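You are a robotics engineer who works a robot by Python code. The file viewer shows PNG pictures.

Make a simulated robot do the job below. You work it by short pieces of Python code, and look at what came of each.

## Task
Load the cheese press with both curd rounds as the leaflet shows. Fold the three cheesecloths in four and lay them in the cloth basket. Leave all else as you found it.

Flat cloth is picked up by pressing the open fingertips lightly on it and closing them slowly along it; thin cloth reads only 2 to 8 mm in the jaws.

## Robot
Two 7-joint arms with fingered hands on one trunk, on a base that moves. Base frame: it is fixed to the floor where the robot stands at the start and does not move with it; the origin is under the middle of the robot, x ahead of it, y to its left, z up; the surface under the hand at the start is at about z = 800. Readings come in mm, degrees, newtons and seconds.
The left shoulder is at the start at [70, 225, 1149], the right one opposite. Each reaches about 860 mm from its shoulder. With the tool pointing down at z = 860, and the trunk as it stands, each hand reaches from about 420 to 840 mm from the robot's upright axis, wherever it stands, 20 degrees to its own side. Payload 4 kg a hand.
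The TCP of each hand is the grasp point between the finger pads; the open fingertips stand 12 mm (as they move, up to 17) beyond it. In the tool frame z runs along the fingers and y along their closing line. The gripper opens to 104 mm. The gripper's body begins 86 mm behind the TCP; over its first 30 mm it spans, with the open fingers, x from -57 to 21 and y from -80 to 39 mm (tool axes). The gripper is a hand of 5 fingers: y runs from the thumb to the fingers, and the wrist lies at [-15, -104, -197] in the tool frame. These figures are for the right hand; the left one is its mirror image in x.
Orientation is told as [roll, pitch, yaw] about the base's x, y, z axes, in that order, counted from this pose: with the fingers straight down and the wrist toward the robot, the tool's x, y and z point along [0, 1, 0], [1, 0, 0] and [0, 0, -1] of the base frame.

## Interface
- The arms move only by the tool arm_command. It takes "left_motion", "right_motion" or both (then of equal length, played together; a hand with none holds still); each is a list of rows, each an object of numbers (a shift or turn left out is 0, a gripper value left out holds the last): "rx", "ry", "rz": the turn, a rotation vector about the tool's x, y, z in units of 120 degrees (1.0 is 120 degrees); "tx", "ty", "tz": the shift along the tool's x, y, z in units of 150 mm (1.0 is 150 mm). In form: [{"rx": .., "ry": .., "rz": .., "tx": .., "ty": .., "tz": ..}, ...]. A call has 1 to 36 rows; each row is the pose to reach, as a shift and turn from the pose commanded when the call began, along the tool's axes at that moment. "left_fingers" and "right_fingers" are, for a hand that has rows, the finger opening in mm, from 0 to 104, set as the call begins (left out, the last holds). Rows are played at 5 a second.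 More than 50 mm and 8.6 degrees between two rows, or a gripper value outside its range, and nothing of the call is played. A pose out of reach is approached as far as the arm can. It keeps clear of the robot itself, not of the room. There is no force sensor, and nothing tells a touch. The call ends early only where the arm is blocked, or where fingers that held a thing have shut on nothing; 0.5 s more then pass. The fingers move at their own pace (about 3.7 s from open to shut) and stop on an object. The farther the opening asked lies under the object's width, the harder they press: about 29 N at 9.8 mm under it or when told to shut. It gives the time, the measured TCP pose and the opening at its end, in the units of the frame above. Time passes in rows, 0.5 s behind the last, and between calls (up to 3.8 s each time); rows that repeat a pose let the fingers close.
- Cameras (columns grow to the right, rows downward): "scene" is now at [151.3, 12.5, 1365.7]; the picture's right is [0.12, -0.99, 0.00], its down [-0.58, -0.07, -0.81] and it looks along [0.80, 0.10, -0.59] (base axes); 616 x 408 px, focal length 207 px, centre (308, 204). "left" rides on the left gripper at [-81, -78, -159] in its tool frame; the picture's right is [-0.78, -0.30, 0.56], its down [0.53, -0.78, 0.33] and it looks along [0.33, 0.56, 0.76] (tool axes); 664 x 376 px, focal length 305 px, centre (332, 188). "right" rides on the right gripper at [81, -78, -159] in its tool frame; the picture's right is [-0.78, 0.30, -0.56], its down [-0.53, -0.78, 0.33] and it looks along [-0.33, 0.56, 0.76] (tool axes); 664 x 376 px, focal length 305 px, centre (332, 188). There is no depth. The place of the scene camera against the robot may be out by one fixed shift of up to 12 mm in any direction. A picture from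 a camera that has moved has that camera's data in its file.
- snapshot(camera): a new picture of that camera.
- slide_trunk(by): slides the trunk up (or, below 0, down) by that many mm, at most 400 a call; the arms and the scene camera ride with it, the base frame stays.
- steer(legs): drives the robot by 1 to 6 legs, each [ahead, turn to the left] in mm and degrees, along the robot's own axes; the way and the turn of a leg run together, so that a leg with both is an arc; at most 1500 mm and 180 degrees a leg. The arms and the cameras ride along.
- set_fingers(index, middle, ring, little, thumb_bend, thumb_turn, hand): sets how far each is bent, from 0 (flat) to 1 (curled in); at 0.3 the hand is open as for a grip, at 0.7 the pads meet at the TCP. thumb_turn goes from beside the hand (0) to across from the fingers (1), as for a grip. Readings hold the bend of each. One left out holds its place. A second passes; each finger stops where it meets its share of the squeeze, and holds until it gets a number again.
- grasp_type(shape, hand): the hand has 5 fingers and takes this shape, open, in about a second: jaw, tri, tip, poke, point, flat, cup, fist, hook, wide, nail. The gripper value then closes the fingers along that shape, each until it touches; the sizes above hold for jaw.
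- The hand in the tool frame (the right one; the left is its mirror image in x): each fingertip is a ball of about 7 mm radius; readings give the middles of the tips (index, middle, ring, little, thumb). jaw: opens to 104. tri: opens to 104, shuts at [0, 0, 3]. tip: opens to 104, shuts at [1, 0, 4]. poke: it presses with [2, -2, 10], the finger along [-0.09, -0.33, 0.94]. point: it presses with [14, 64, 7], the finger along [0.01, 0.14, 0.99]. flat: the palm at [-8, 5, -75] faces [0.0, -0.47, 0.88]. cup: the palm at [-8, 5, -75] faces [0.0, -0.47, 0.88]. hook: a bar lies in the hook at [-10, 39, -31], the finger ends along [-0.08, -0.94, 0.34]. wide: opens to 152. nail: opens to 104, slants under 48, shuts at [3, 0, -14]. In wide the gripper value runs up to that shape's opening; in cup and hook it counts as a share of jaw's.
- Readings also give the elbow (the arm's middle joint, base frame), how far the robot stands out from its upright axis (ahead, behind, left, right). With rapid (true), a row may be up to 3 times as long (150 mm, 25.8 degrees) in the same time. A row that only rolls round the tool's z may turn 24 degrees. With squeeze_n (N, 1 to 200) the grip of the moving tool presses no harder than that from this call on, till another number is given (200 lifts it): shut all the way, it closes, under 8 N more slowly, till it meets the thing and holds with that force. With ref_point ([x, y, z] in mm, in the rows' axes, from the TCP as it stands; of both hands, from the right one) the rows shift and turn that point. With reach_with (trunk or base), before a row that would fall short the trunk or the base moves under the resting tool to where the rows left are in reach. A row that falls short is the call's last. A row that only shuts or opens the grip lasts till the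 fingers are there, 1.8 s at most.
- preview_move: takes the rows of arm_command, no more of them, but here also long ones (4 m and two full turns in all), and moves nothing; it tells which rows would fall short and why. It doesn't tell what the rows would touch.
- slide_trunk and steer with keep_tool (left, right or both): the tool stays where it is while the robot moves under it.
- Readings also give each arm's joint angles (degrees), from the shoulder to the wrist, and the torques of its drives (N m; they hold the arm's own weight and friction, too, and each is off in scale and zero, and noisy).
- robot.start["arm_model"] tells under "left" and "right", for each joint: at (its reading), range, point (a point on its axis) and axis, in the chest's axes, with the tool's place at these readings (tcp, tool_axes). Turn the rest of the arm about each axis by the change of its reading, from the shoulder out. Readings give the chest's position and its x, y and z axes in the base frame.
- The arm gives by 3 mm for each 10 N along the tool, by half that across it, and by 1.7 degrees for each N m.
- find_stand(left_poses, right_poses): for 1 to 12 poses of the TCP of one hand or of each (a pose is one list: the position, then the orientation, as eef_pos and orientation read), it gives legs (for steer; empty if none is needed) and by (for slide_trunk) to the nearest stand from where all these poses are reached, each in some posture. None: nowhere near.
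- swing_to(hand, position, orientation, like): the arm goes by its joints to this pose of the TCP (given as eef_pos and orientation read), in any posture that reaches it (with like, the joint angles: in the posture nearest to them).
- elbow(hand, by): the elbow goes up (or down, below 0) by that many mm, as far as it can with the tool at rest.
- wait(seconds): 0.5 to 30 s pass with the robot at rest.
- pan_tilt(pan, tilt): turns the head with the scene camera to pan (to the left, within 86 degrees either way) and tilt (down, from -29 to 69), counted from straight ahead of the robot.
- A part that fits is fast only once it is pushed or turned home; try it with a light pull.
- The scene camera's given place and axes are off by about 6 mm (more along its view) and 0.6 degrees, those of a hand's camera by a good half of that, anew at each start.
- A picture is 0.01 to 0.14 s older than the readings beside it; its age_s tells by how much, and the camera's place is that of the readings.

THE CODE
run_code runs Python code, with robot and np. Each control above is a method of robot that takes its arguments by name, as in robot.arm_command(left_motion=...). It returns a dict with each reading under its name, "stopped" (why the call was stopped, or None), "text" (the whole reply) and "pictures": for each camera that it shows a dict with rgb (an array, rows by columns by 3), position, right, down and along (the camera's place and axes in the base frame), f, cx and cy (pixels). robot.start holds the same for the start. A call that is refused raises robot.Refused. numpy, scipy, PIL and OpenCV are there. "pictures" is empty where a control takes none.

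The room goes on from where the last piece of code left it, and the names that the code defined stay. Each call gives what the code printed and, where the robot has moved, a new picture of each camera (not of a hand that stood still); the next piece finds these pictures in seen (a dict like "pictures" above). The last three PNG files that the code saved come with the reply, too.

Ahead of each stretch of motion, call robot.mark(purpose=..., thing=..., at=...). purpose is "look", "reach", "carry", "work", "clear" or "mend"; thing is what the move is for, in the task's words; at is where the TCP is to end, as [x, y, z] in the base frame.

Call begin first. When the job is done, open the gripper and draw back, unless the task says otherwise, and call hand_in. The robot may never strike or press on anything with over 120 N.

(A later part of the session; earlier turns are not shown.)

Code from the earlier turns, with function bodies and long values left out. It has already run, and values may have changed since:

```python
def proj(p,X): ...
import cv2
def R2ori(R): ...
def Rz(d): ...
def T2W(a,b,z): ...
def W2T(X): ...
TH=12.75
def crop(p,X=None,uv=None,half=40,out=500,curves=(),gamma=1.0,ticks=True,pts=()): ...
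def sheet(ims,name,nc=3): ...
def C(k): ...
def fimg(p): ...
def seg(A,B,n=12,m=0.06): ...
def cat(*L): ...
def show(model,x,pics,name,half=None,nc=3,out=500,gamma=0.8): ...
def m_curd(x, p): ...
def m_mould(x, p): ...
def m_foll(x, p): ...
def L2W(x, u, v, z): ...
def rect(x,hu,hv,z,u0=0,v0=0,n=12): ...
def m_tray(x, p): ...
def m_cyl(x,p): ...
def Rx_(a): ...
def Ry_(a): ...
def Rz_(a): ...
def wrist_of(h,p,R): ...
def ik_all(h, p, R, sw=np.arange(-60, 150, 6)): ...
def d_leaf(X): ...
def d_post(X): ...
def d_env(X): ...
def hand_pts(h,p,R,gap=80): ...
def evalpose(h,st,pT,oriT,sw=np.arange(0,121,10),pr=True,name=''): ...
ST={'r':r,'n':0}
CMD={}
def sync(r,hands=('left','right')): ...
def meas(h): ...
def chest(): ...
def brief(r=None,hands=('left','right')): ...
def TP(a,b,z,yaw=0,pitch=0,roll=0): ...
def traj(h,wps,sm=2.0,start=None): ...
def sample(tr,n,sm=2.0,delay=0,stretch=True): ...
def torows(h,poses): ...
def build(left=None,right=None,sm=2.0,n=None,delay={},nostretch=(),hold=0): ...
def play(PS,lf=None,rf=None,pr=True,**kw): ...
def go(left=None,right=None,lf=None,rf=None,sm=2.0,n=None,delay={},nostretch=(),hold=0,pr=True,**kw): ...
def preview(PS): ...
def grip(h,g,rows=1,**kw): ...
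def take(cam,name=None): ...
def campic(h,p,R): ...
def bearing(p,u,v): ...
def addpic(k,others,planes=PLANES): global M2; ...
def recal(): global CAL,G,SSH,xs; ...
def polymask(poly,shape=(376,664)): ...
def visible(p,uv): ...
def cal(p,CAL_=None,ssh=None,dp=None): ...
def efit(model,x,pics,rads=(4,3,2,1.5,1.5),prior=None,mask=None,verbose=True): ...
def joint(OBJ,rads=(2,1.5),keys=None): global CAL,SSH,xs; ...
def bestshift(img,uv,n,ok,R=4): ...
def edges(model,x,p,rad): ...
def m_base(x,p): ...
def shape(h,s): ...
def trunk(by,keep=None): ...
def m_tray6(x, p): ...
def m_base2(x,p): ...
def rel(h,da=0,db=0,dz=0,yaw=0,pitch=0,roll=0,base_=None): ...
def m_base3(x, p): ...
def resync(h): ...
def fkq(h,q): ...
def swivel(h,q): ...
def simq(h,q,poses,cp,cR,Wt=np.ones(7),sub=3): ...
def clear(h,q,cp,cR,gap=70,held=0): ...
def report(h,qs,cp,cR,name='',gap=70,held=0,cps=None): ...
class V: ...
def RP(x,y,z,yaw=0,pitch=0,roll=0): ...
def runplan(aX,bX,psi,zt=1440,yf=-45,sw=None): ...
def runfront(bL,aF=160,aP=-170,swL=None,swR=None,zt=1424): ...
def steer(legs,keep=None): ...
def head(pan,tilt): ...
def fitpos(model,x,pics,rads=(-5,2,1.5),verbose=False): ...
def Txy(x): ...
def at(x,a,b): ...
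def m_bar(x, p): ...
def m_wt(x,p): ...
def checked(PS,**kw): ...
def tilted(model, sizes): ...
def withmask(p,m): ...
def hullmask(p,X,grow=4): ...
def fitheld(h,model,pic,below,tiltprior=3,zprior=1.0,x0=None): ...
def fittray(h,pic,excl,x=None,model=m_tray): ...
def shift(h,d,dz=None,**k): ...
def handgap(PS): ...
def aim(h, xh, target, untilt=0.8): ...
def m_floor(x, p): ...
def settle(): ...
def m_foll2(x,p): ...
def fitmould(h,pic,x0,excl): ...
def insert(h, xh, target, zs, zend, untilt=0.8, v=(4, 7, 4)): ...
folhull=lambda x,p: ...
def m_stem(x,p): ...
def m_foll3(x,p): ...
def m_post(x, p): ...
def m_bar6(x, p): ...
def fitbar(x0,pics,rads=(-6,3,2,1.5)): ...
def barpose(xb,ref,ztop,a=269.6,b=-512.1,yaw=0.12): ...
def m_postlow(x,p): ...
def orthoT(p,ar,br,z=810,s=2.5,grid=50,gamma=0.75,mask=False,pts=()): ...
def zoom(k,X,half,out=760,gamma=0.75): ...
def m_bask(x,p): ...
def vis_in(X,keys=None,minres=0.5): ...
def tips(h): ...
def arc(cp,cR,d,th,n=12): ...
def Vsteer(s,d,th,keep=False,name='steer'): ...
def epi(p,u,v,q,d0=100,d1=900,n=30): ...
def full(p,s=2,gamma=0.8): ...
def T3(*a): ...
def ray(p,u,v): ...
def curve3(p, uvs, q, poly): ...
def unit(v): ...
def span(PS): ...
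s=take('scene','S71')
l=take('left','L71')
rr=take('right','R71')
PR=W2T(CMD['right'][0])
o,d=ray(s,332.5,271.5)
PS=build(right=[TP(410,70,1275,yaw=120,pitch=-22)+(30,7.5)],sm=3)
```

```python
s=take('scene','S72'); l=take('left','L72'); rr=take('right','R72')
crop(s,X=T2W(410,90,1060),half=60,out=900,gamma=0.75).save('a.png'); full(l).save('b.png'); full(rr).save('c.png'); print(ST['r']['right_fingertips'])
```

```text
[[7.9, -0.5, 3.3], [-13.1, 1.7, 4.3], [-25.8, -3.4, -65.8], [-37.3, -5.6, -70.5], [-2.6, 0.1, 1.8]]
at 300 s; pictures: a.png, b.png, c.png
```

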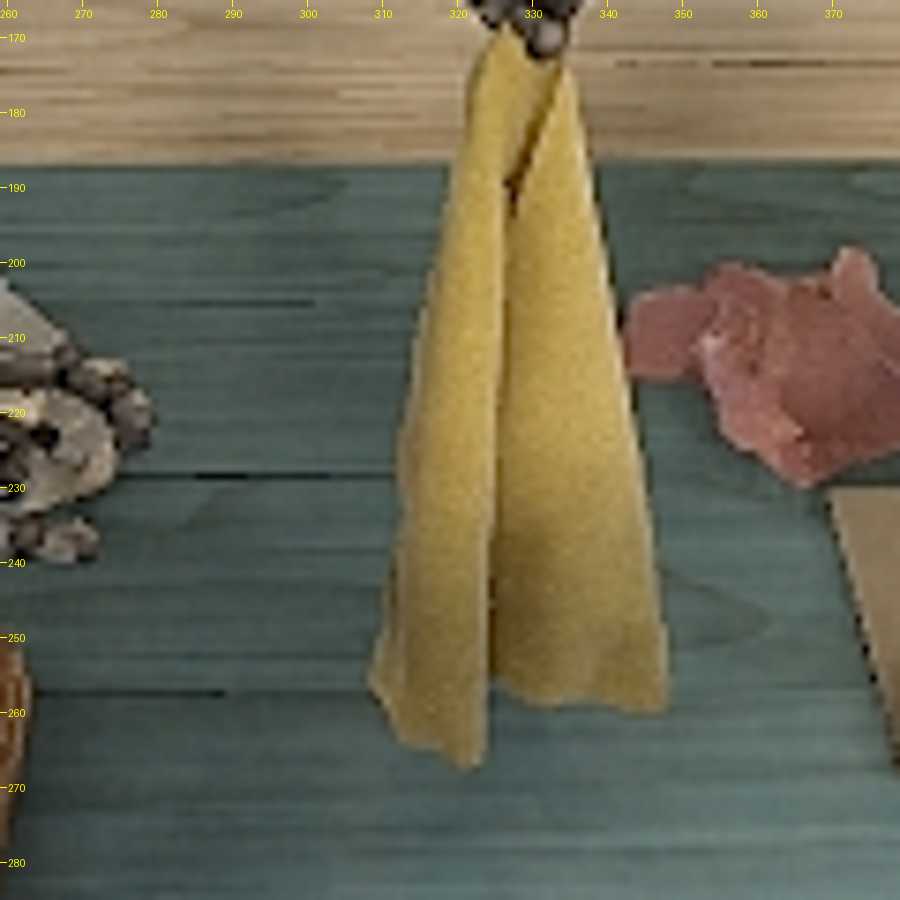

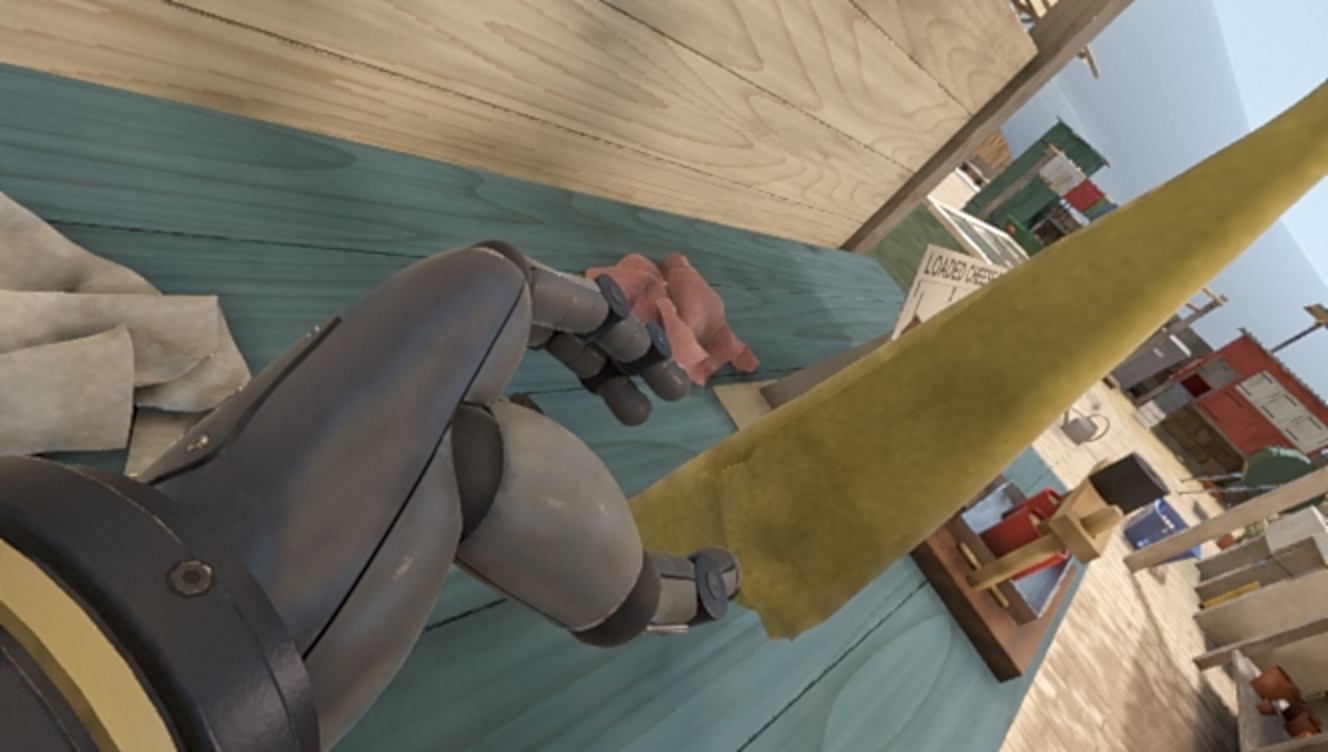

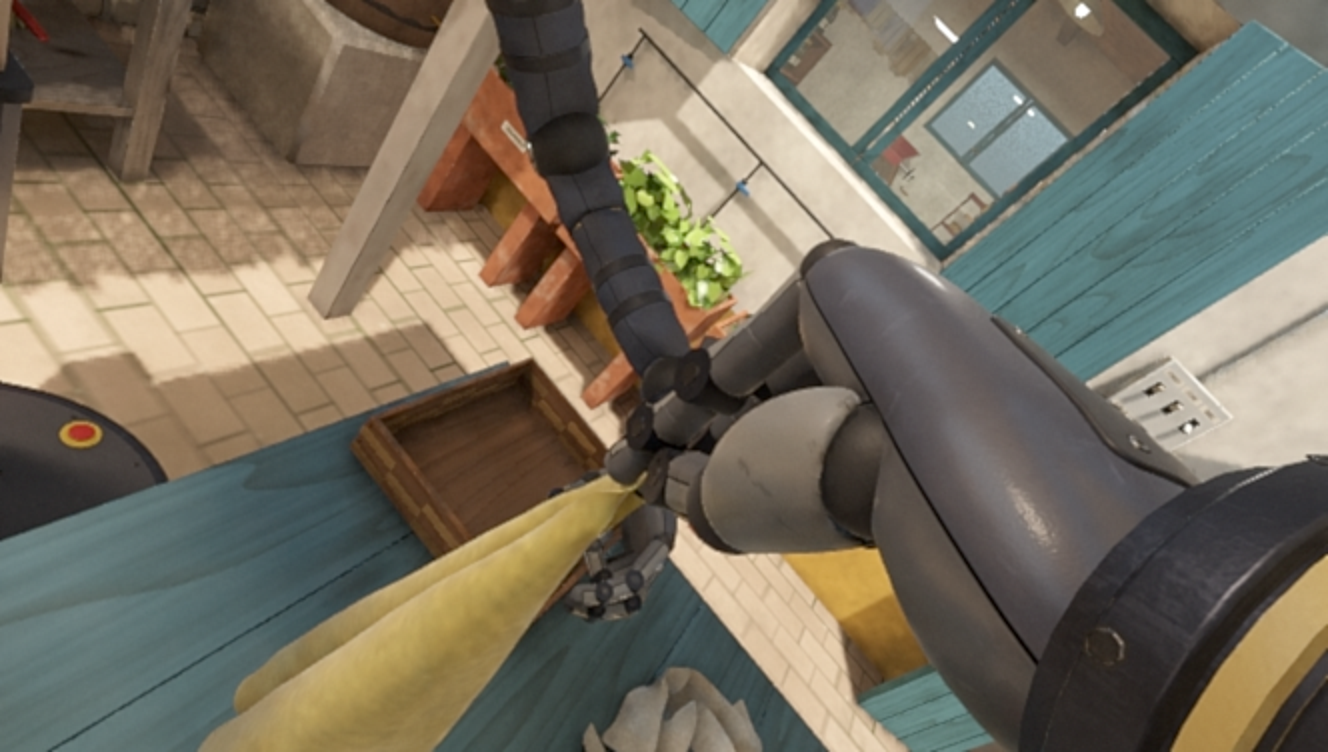

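```python
def enh(p,uv,half,out=760,lo=None,hi=None,curves=(),pts=()):
    u0,v0=int(round(uv[0]-half)),int(round(uv[1]-half))
    A=np.asarray(p['rgb']).astype(float); q=dict(p)
    sub=A[max(v0,0):v0+2*half,max(u0,0):u0+2*half]; L=A.mean(2); Ls=cv2.GaussianBlur(L,(0,0),6)
    B=np.clip(A*( (150/np.percentile(sub.mean(2),80)) )+ (L-Ls)[...,None]*3,0,255); q['rgb']=B
    return crop(q,uv=uv,half=half,out=out,curves=curves,pts=pts)
cs=[epi(l,*uv,s,150,600) for uv in [(361,234),(364,270),(386,319),(398,319),(400,205)]]
sheet([enh(l,(390,250),80),enh(s,(322,240),35,curves=cs),enh(l,(520,140),110)],'a.png',2)
o,d=ray(l,361,234)
for tt in range(240,420,15): X=o+d*tt; print(tt,np.round(W2T(X)),np.round(proj(s,X),1),round(np.linalg.norm(X-CMD['right'][0])))
```

```text
240 [ 418.  195. 1016.] [286.7 231.4] 288
255 [ 421.  184. 1007.] [290.5 232.2] 291
270 [424. 172. 998.] [294.2 233.1] 295
285 [427. 160. 989.] [297.8 233.9] 300
300 [430. 148. 981.] [301.4 234.7] 305
315 [433. 136. 972.] [304.8 235.5] 311
330 [436. 124. 963.] [308.2 236.2] 317
345 [439. 113. 955.] [311.5 237. ] 324
360 [442. 101. 946.] [314.7 237.7] 332
375 [445.  89. 937.] [317.8 238.4] 340
390 [448.  77. 929.] [320.9 239.1] 348
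405 [451.  65. 920.] [323.9 239.8] 357
at 300 s; pictures: a.png
```

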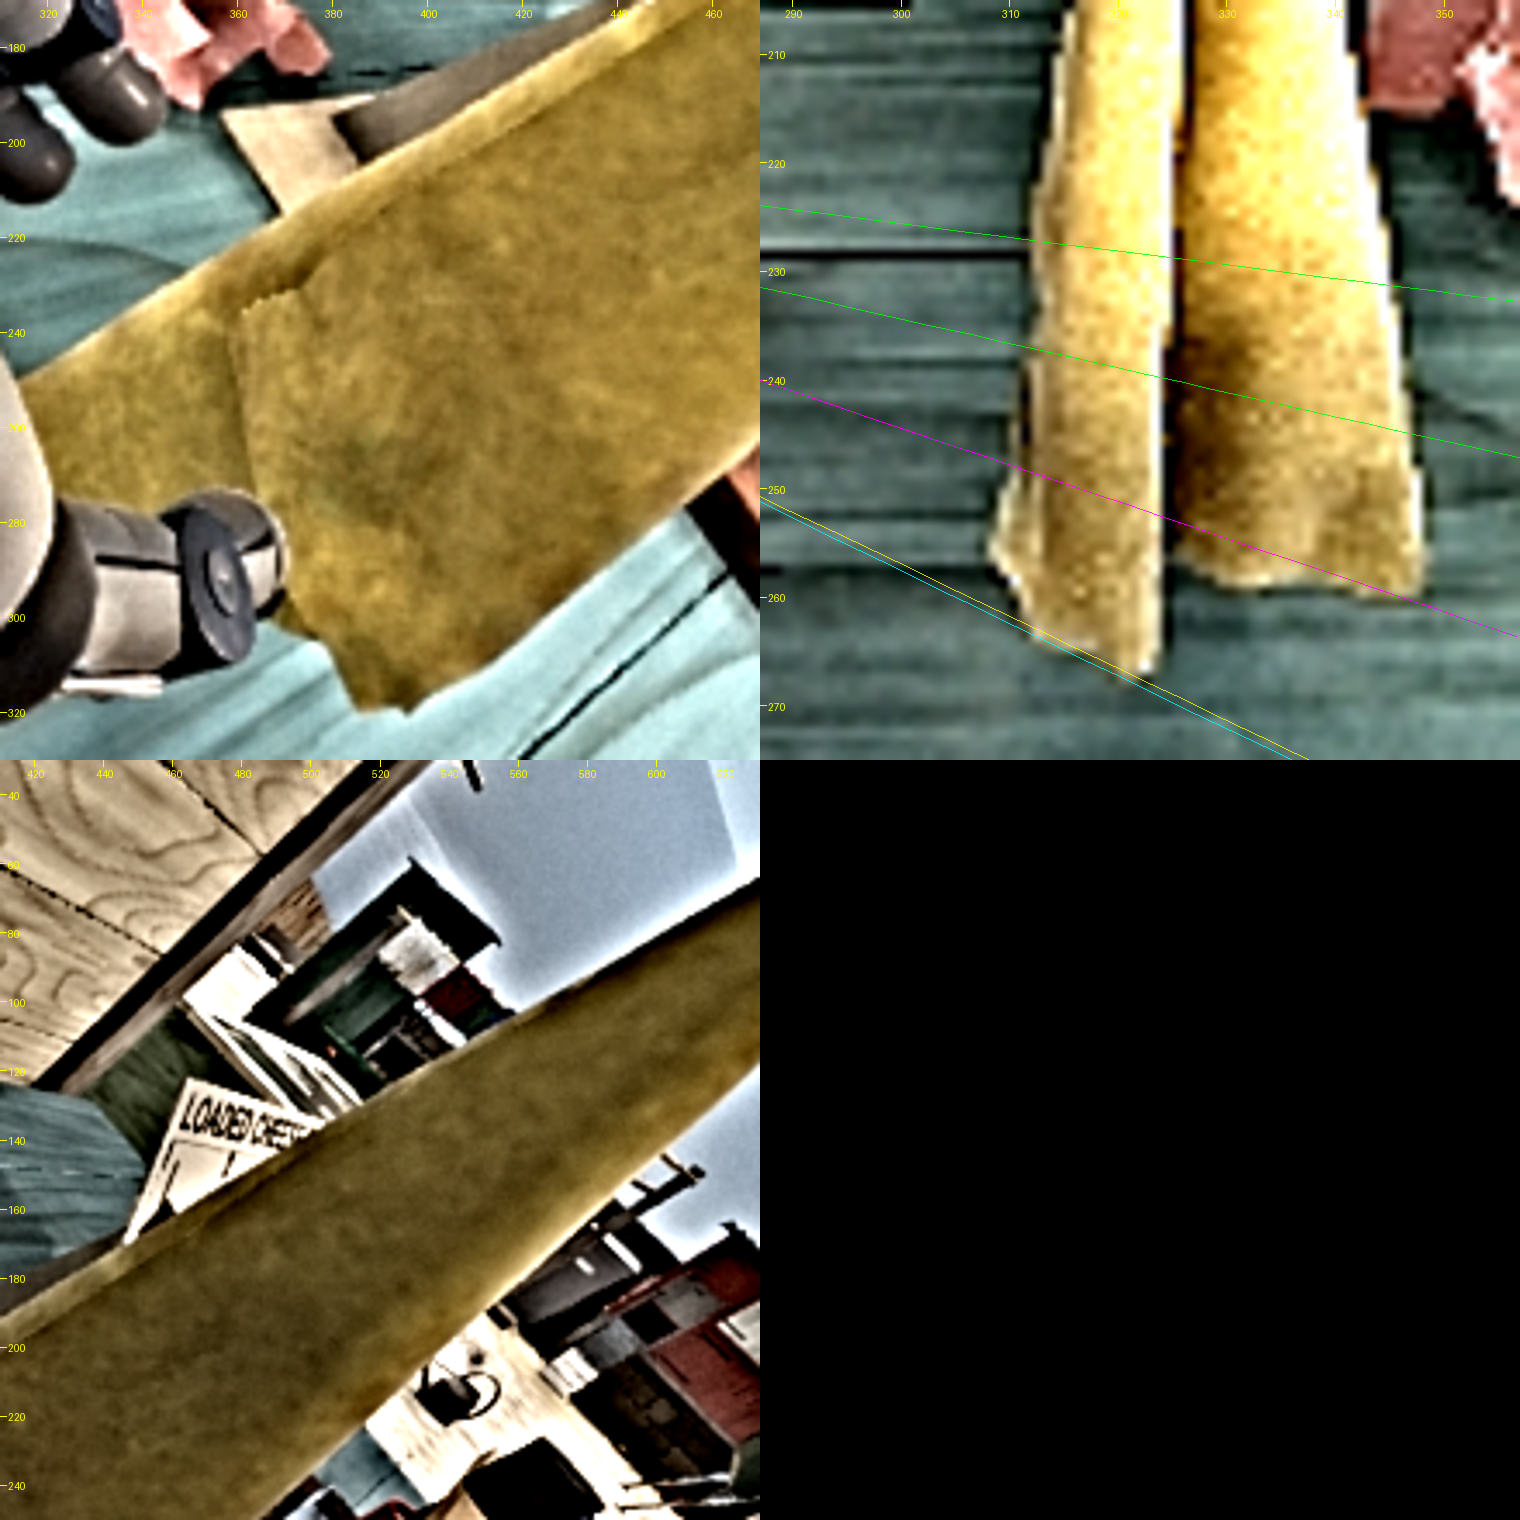

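```python
for tg in [TP(400,70,1275,yaw=120,pitch=0,roll=-50),TP(400,70,1275,yaw=140,pitch=0,roll=-50),TP(380,70,1275,yaw=160,pitch=0,roll=-55),TP(380,70,1275,yaw=180,pitch=0,roll=-60),TP(380,70,1275,yaw=150,pitch=20,roll=-55)]:
    v=V('right'); v.go([tg],str(np.round(R2ori(Rz(-TH)@tg[1]))))
    _,_,S_,E_,W_,_,_=fkq('right',v.q); print('      elbow',np.round(W2T(v.cp+v.cR@E_)),'wrist',np.round(W2T(v.cp+v.cR@W_)))
sheet([crop(C('S72'),uv=(328,180),half=22,out=700,gamma=0.8),crop(C('R72'),uv=(290,260),half=55,out=700,gamma=0.8)],'a.png',2)
```

```text
[-50.   0. 120.] (9) arm leaf 319 post 304 | hand leaf 291 post 378 wall 409 | marg 22 J6 | L 408-580 | sw 75..77 end 77 [ 81  49 -71 108 108 -47 -85]
      elbow [ 153. -336. 1342.] wrist [ 330.  -91. 1413.]
[-50.   0. 140.] (9) arm leaf 317 post 279 | hand leaf 291 post 367 wall 407 | marg 21 J6 | L 467-582 | sw 70..74 end 70 [  77   42  -64   94  124  -67 -113]
      elbow [ 174. -310. 1321.] wrist [ 389. -105. 1413.]
[-55.   0. 160.] (11) arm leaf 313 post 264 | hand leaf 252 post 361 wall 405 | marg 20 J6 | L 502-583 | sw 65..74 end 65 [  74   37  -59   84  133  -84 -132]
      elbow [ 189. -286. 1304.] wrist [ 426. -109. 1400.]
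[-60.   0. 180.] (12) arm leaf 284 post 273 | hand leaf 211 post 380 wall 403 | marg 9 J6 | L 560-585 | sw 61..74 end 61 [  76   27  -58   65  136 -105 -149]
      elbow [ 219. -233. 1305.] wrist [ 484.  -93. 1387.]
[-55.  20. 150.] (12) arm leaf 318 post 288 | hand leaf 291 post 374 wall 406 | marg 20 J6 | L 431-582 | sw 72..75 end 72 [  79   45  -64  103  116  -68 -124]
      elbow [ 167. -320. 1329.] wrist [ 351.  -90. 1429.]
at 300 s; pictures: a.png
```

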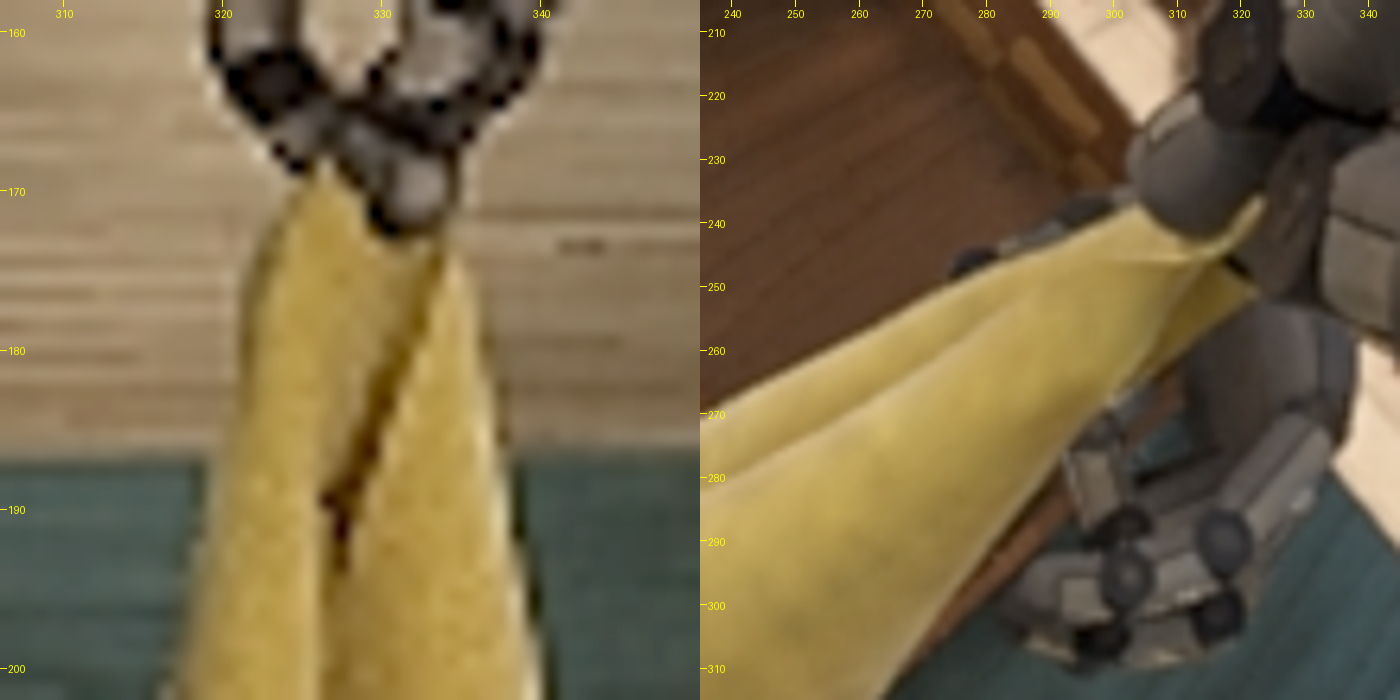

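```python
robot.mark(purpose='work',thing='yellow cheesecloth',at=list(map(float,T2W(370,70,1275))))
PS=build(right=[TP(370,70,1275,yaw=160,pitch=0,roll=-62)+(30,7.8)],sm=2)
print(handgap(PS)); checked(PS)
```

```text
257.07084437576293
right(11)    arm leaf 301 post 248 | hand leaf 241 post 340 wall 405 | marg 20 J6 | L 487-583 | sw 64..74 end 64 [  69   40  -56   88  135  -80 -137]
t 302.7 chest [-169.6, 90.1, 1370.2] hd 12.60
right T [ 370.4   69.7 1274.8] oriT [-61.9   0.  159.8] err [ 0.4 -0.3 -0.2] gap 0.0 q [  69   40  -56   88  134  -80 -137] elbT [ 173 -300 1286]
at 303 s; pictures: scene, right
```

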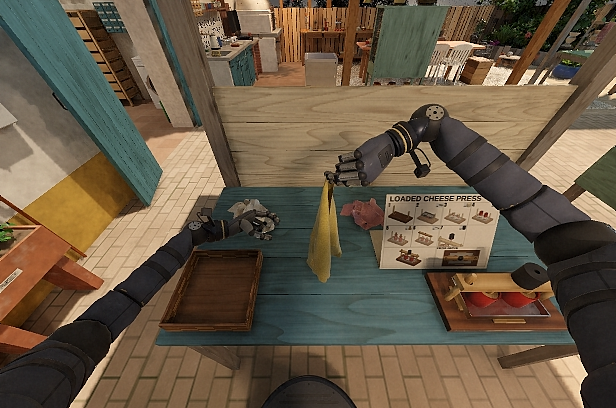

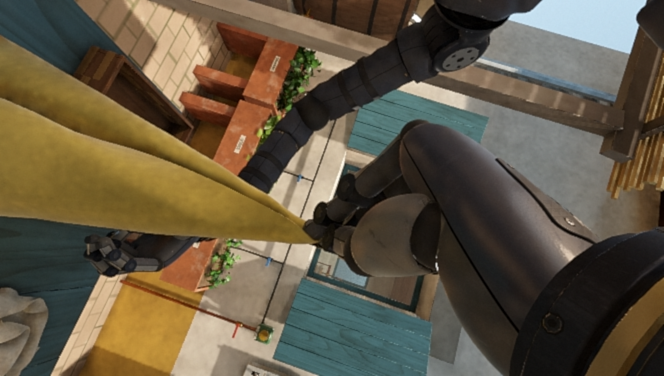

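```python
s=take('scene','S73'); l=take('left','L73'); rr=take('right','R73')
crop(s,X=T2W(370,90,1060),half=65,out=900,gamma=0.75).save('a.png'); full(l).save('b.png'); full(rr).save('c.png'); print(ST['r']['right_fingertips'])
```

```text
[[7.4, 0.2, 3.4], [-13.1, 1.7, 4.3], [-25.8, -3.4, -65.8], [-37.3, -5.6, -70.5], [-2.1, 1.0, 1.0]]
at 304 s; pictures: a.png, b.png, c.png
```

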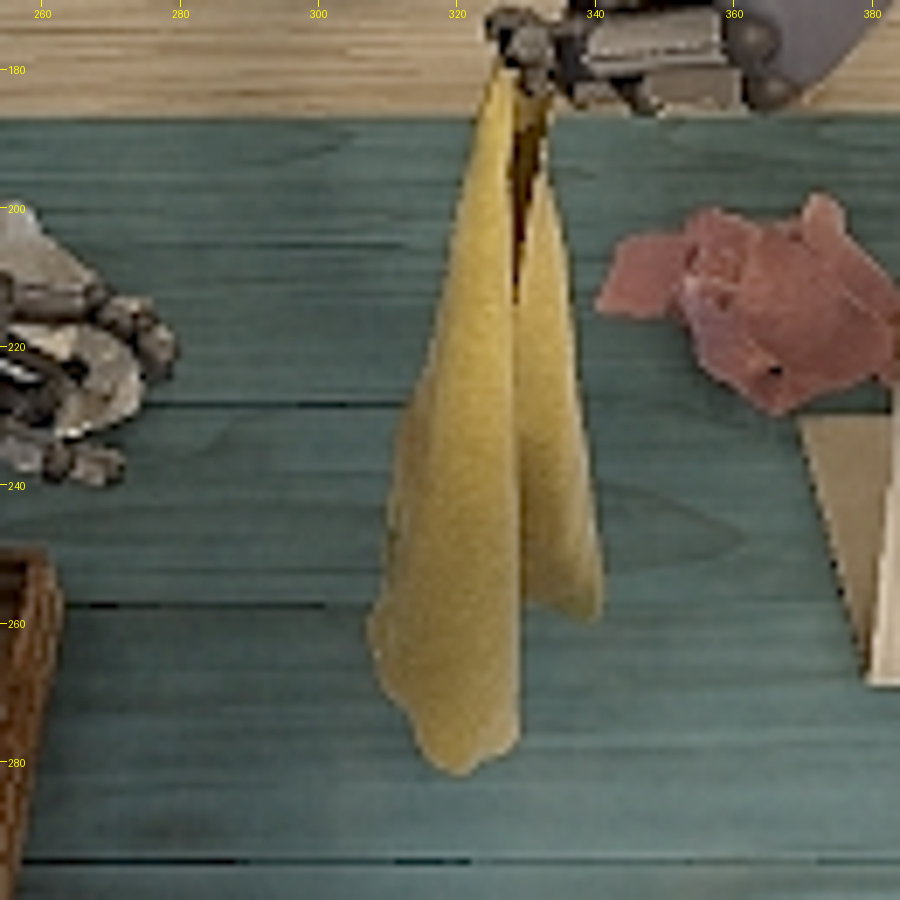

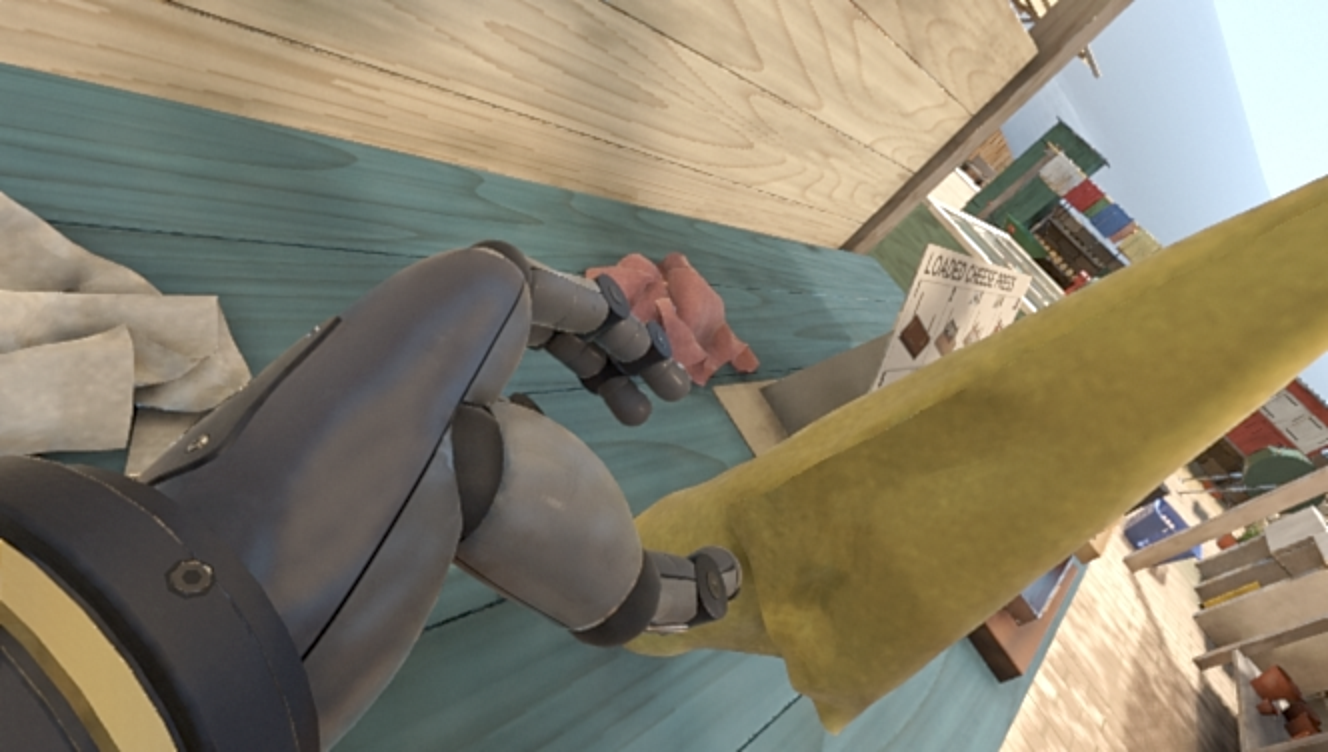

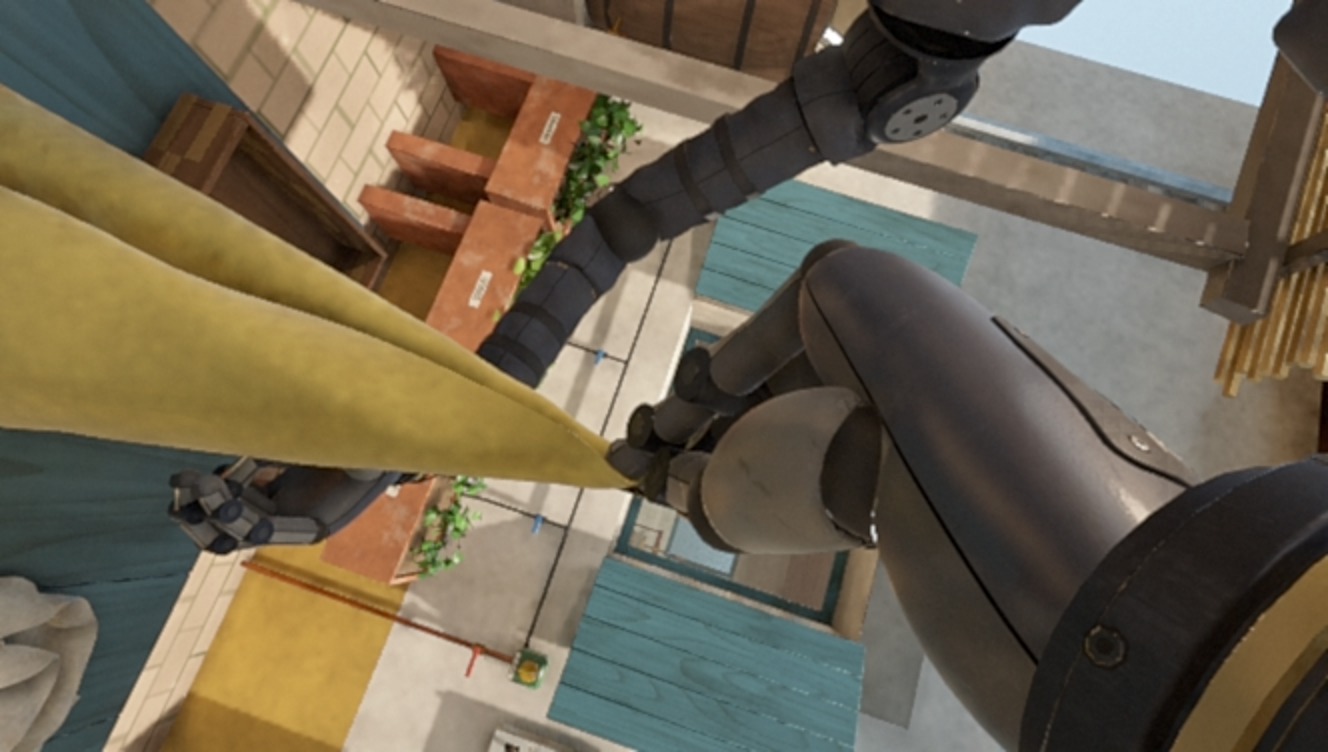

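```python
sheet([enh(l,(400,275),85),enh(s,(320,255),32),crop(l,uv=(400,275),half=85,out=760,gamma=0.6),enh(l,(530,200),120)],'a.png',2)
```

```text
at 304 s; pictures: a.png
```

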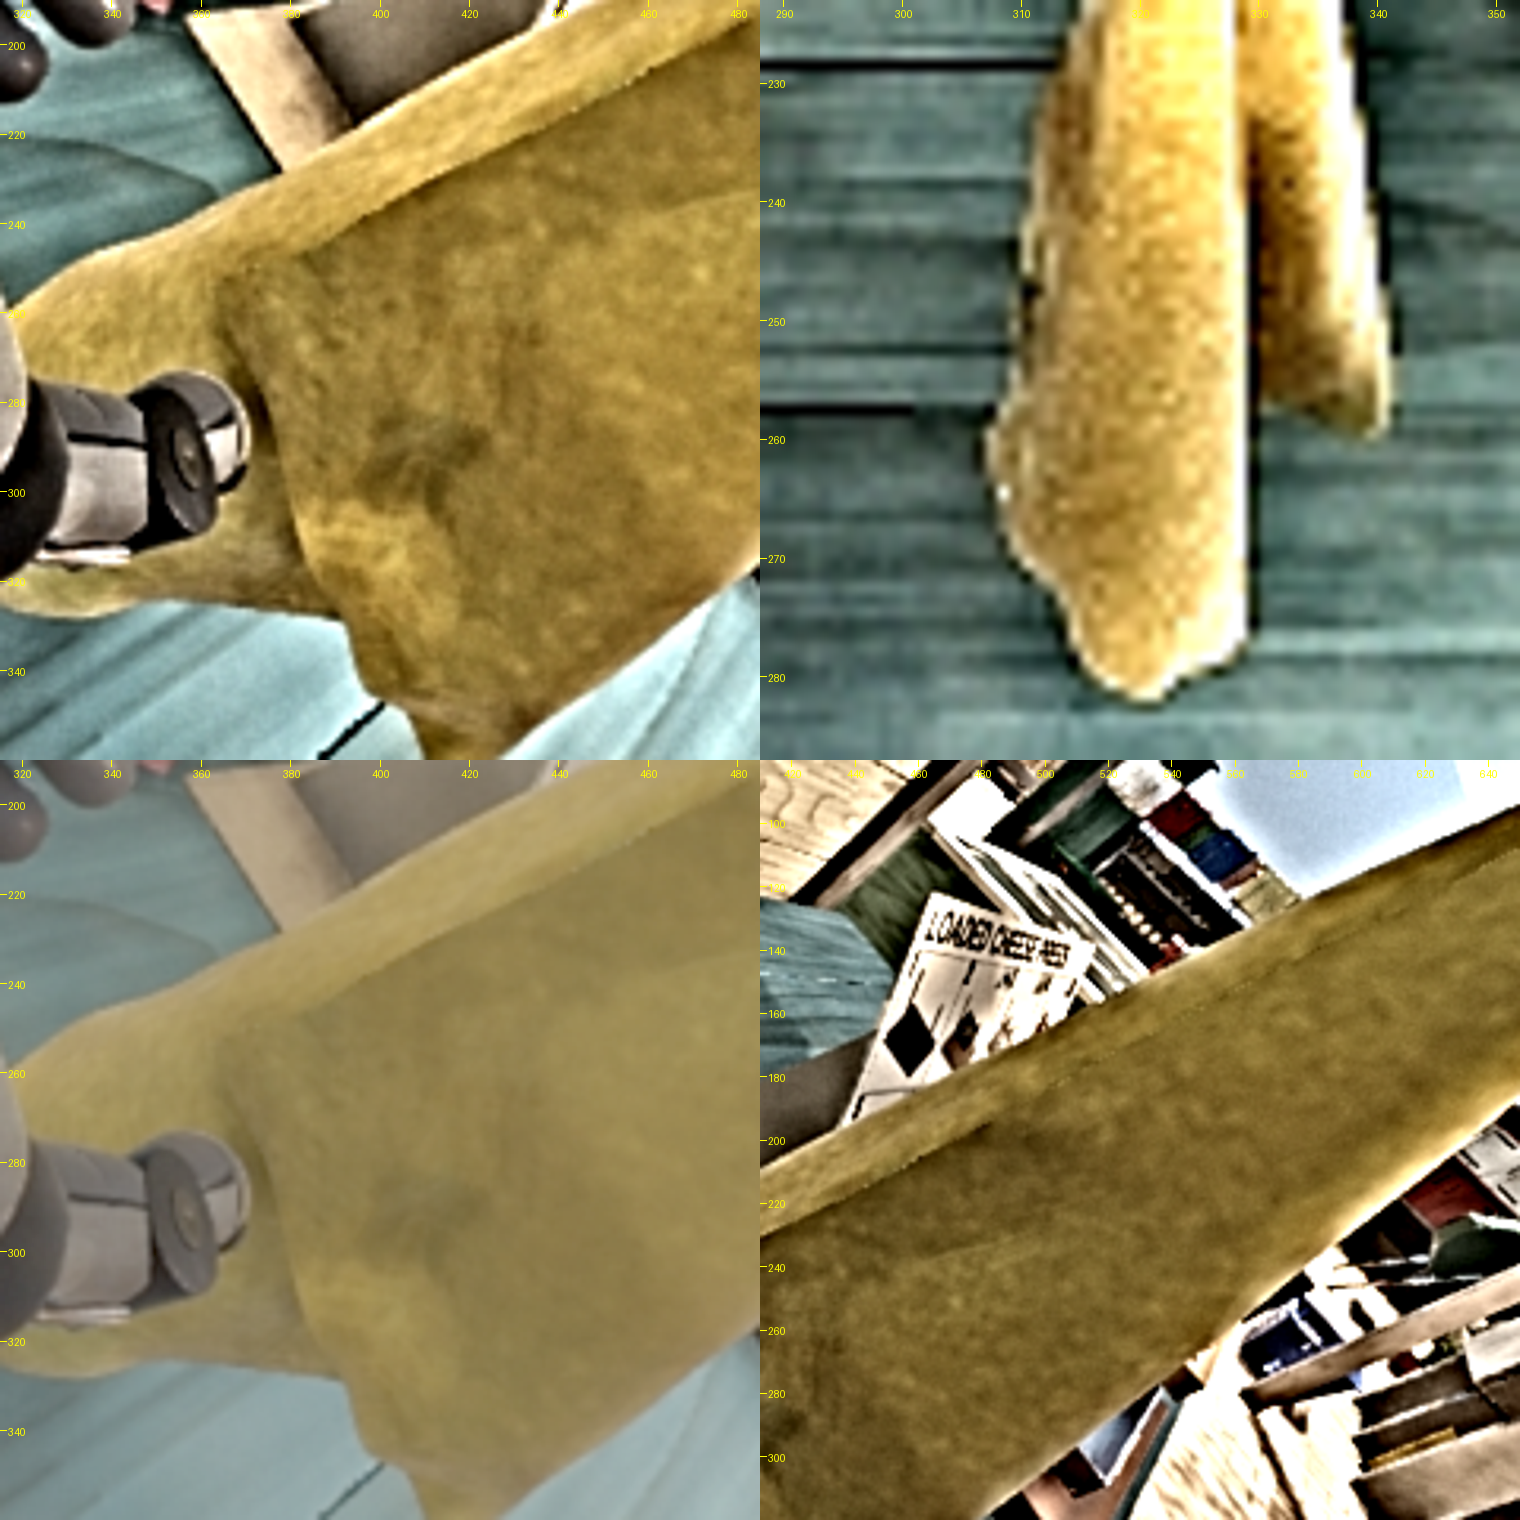

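```python
o,d=ray(l,371,250)
for tt in range(300,400,15): X=o+d*tt; print(tt,np.round(W2T(X)),np.round(proj(s,X),1),round(np.linalg.norm(X-CMD['right'][0])))
for a,b in [((320,282),(416,366)),((308,263),(384,312)),((311,272),(395,343))]:
    X,e=T3((s,*a),(l,*b)); print(a,b,X.round(1),e,round(np.linalg.norm(X-W2T(CMD['right'][0]))))
for tg in [TP(465,160,1000,yaw=-55,roll=-55),TP(470,150,1000,yaw=-70,roll=-45),TP(460,170,990,yaw=-45,roll=-65)]:
    v=V('left'); v.go([tg],str(np.round(R2ori(Rz(-TH)@tg[1])))); cp_=campic('left',*tg); print('    cam',np.round(W2T(cp_['position'])),np.round(proj(cp_,T2W(405,110,955))))
```

```text
300 [412. 145. 979.] [302.  239.2] 308
315 [415. 134. 970.] [305.5 240.1] 314
330 [417. 122. 962.] [309.  241.1] 321
345 [419. 110. 953.] [312.4 242. ] 328
360 [421.  98. 944.] [315.7 242.9] 336
375 [423.  86. 935.] [318.9 243.8] 344
390 [425.  74. 927.] [322.1 244.6] 353
(320, 282) (416, 366) [294.2  85.8 906.1] 0.0 377
(308, 263) (384, 312) [354.2 123.  931.8] 5.6 348
(311, 272) (395, 343) [325.3 114.  918.5] 2.6 362
[-55.   0. -55.] (8) arm leaf 492 post 577 | hand leaf 305 post 458 wall 419 | marg -139 J4 | L 196-629 | sw -111..61 end -111 [ 107  -53  -51 -137  113 -115 -115]
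    cam [ 489.  272. 1158.] [398. 252.]
[-45.   0. -70.] (10) arm leaf 469 post 441 | hand leaf 289 post 303 wall 399 | marg -1095 J5 | L 58-639 | sw -132..54 end -33 [ 812 -174 1113  757 1015 -257 -433]
    cam [ 495.  242. 1170.] [405. 235.]
[-65.   0. -45.] (6) arm leaf 513 post 712 | hand leaf 308 post 533 wall 423 | marg -13147 J5 | L 546-641 | sw -105..54 end -105 [   241    176  -2590      9  13311   -575 -10908]
    cam [ 483.  303. 1131.] [394. 258.]
at 304 s; pictures: none, as the robot has not moved
```

```python
PS=build(left=[TP(392,172,1000,yaw=-55,roll=-55)+(20,6)],right=[TP(280,70,1275,yaw=165,pitch=0,roll=-62)+(14,)],sm=3)
print(handgap(PS))
robot.mark(purpose='reach',thing='second corner of the yellow cheesecloth',at=list(map(float,T2W(320,112,960))))
checked(PS)
```

```text
227.41221344057885
left(11)     arm leaf 473 post 688 | hand leaf 295 post 489 wall 438 | marg 35 J6 | L 539-609 | sw 53..54 end 53 [ 51  17 -51  44 111 -80 -31]
right(11)    arm leaf 302 post 247 | hand leaf 242 post 327 wall 501 | marg 26 J5 | L 414-485 | sw 64..66 end 66 [  64   48  -54  107  137  -76 -133]
t 307.1 chest [-169.3, 89.9, 1370.1] hd 12.60
left T [ 391.7  171.8 1000.2] oriT [-54.9  -0.2 -55. ] err [-0.3 -0.2  0.2] gap 50.2 q [ 50  17 -50  44 110 -80 -31] elbT [ 179  433 1175]
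right T [ 280.2   69.3 1274.9] oriT [-61.9   0.2 164.9] err [ 0.2 -0.7 -0.1] gap 0.0 q [  65   48  -55  107  138  -75 -134] elbT [ 138 -336 1283]
at 307 s; pictures: scene, right, left
```

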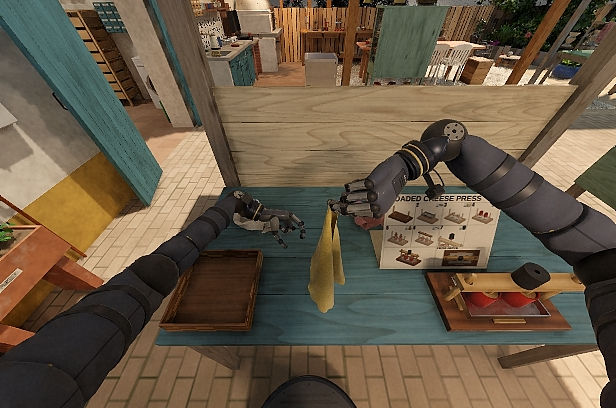

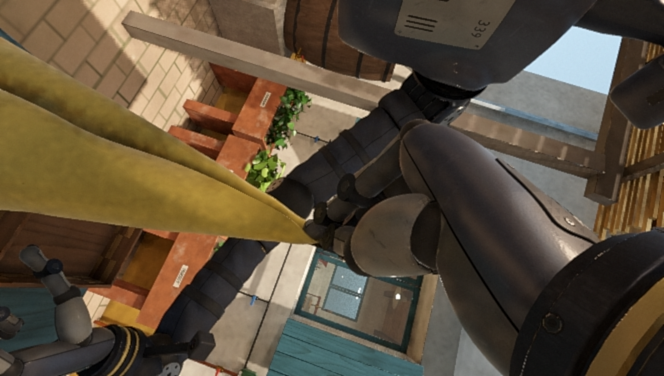

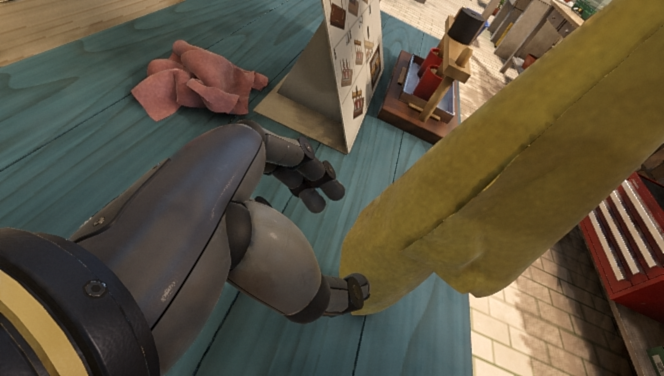

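```python
s=take('scene','S74'); l=take('left','L74'); rr=take('right','R74')
crop(s,X=T2W(290,90,1020),half=55,out=900,gamma=0.75).save('a.png'); full(l).save('b.png'); sheet([enh(l,(410,270),95),enh(s,proj(s,T2W(290,90,940)),35)],'c.png',2)
```

```text
at 308 s; pictures: a.png, b.png, c.png
```

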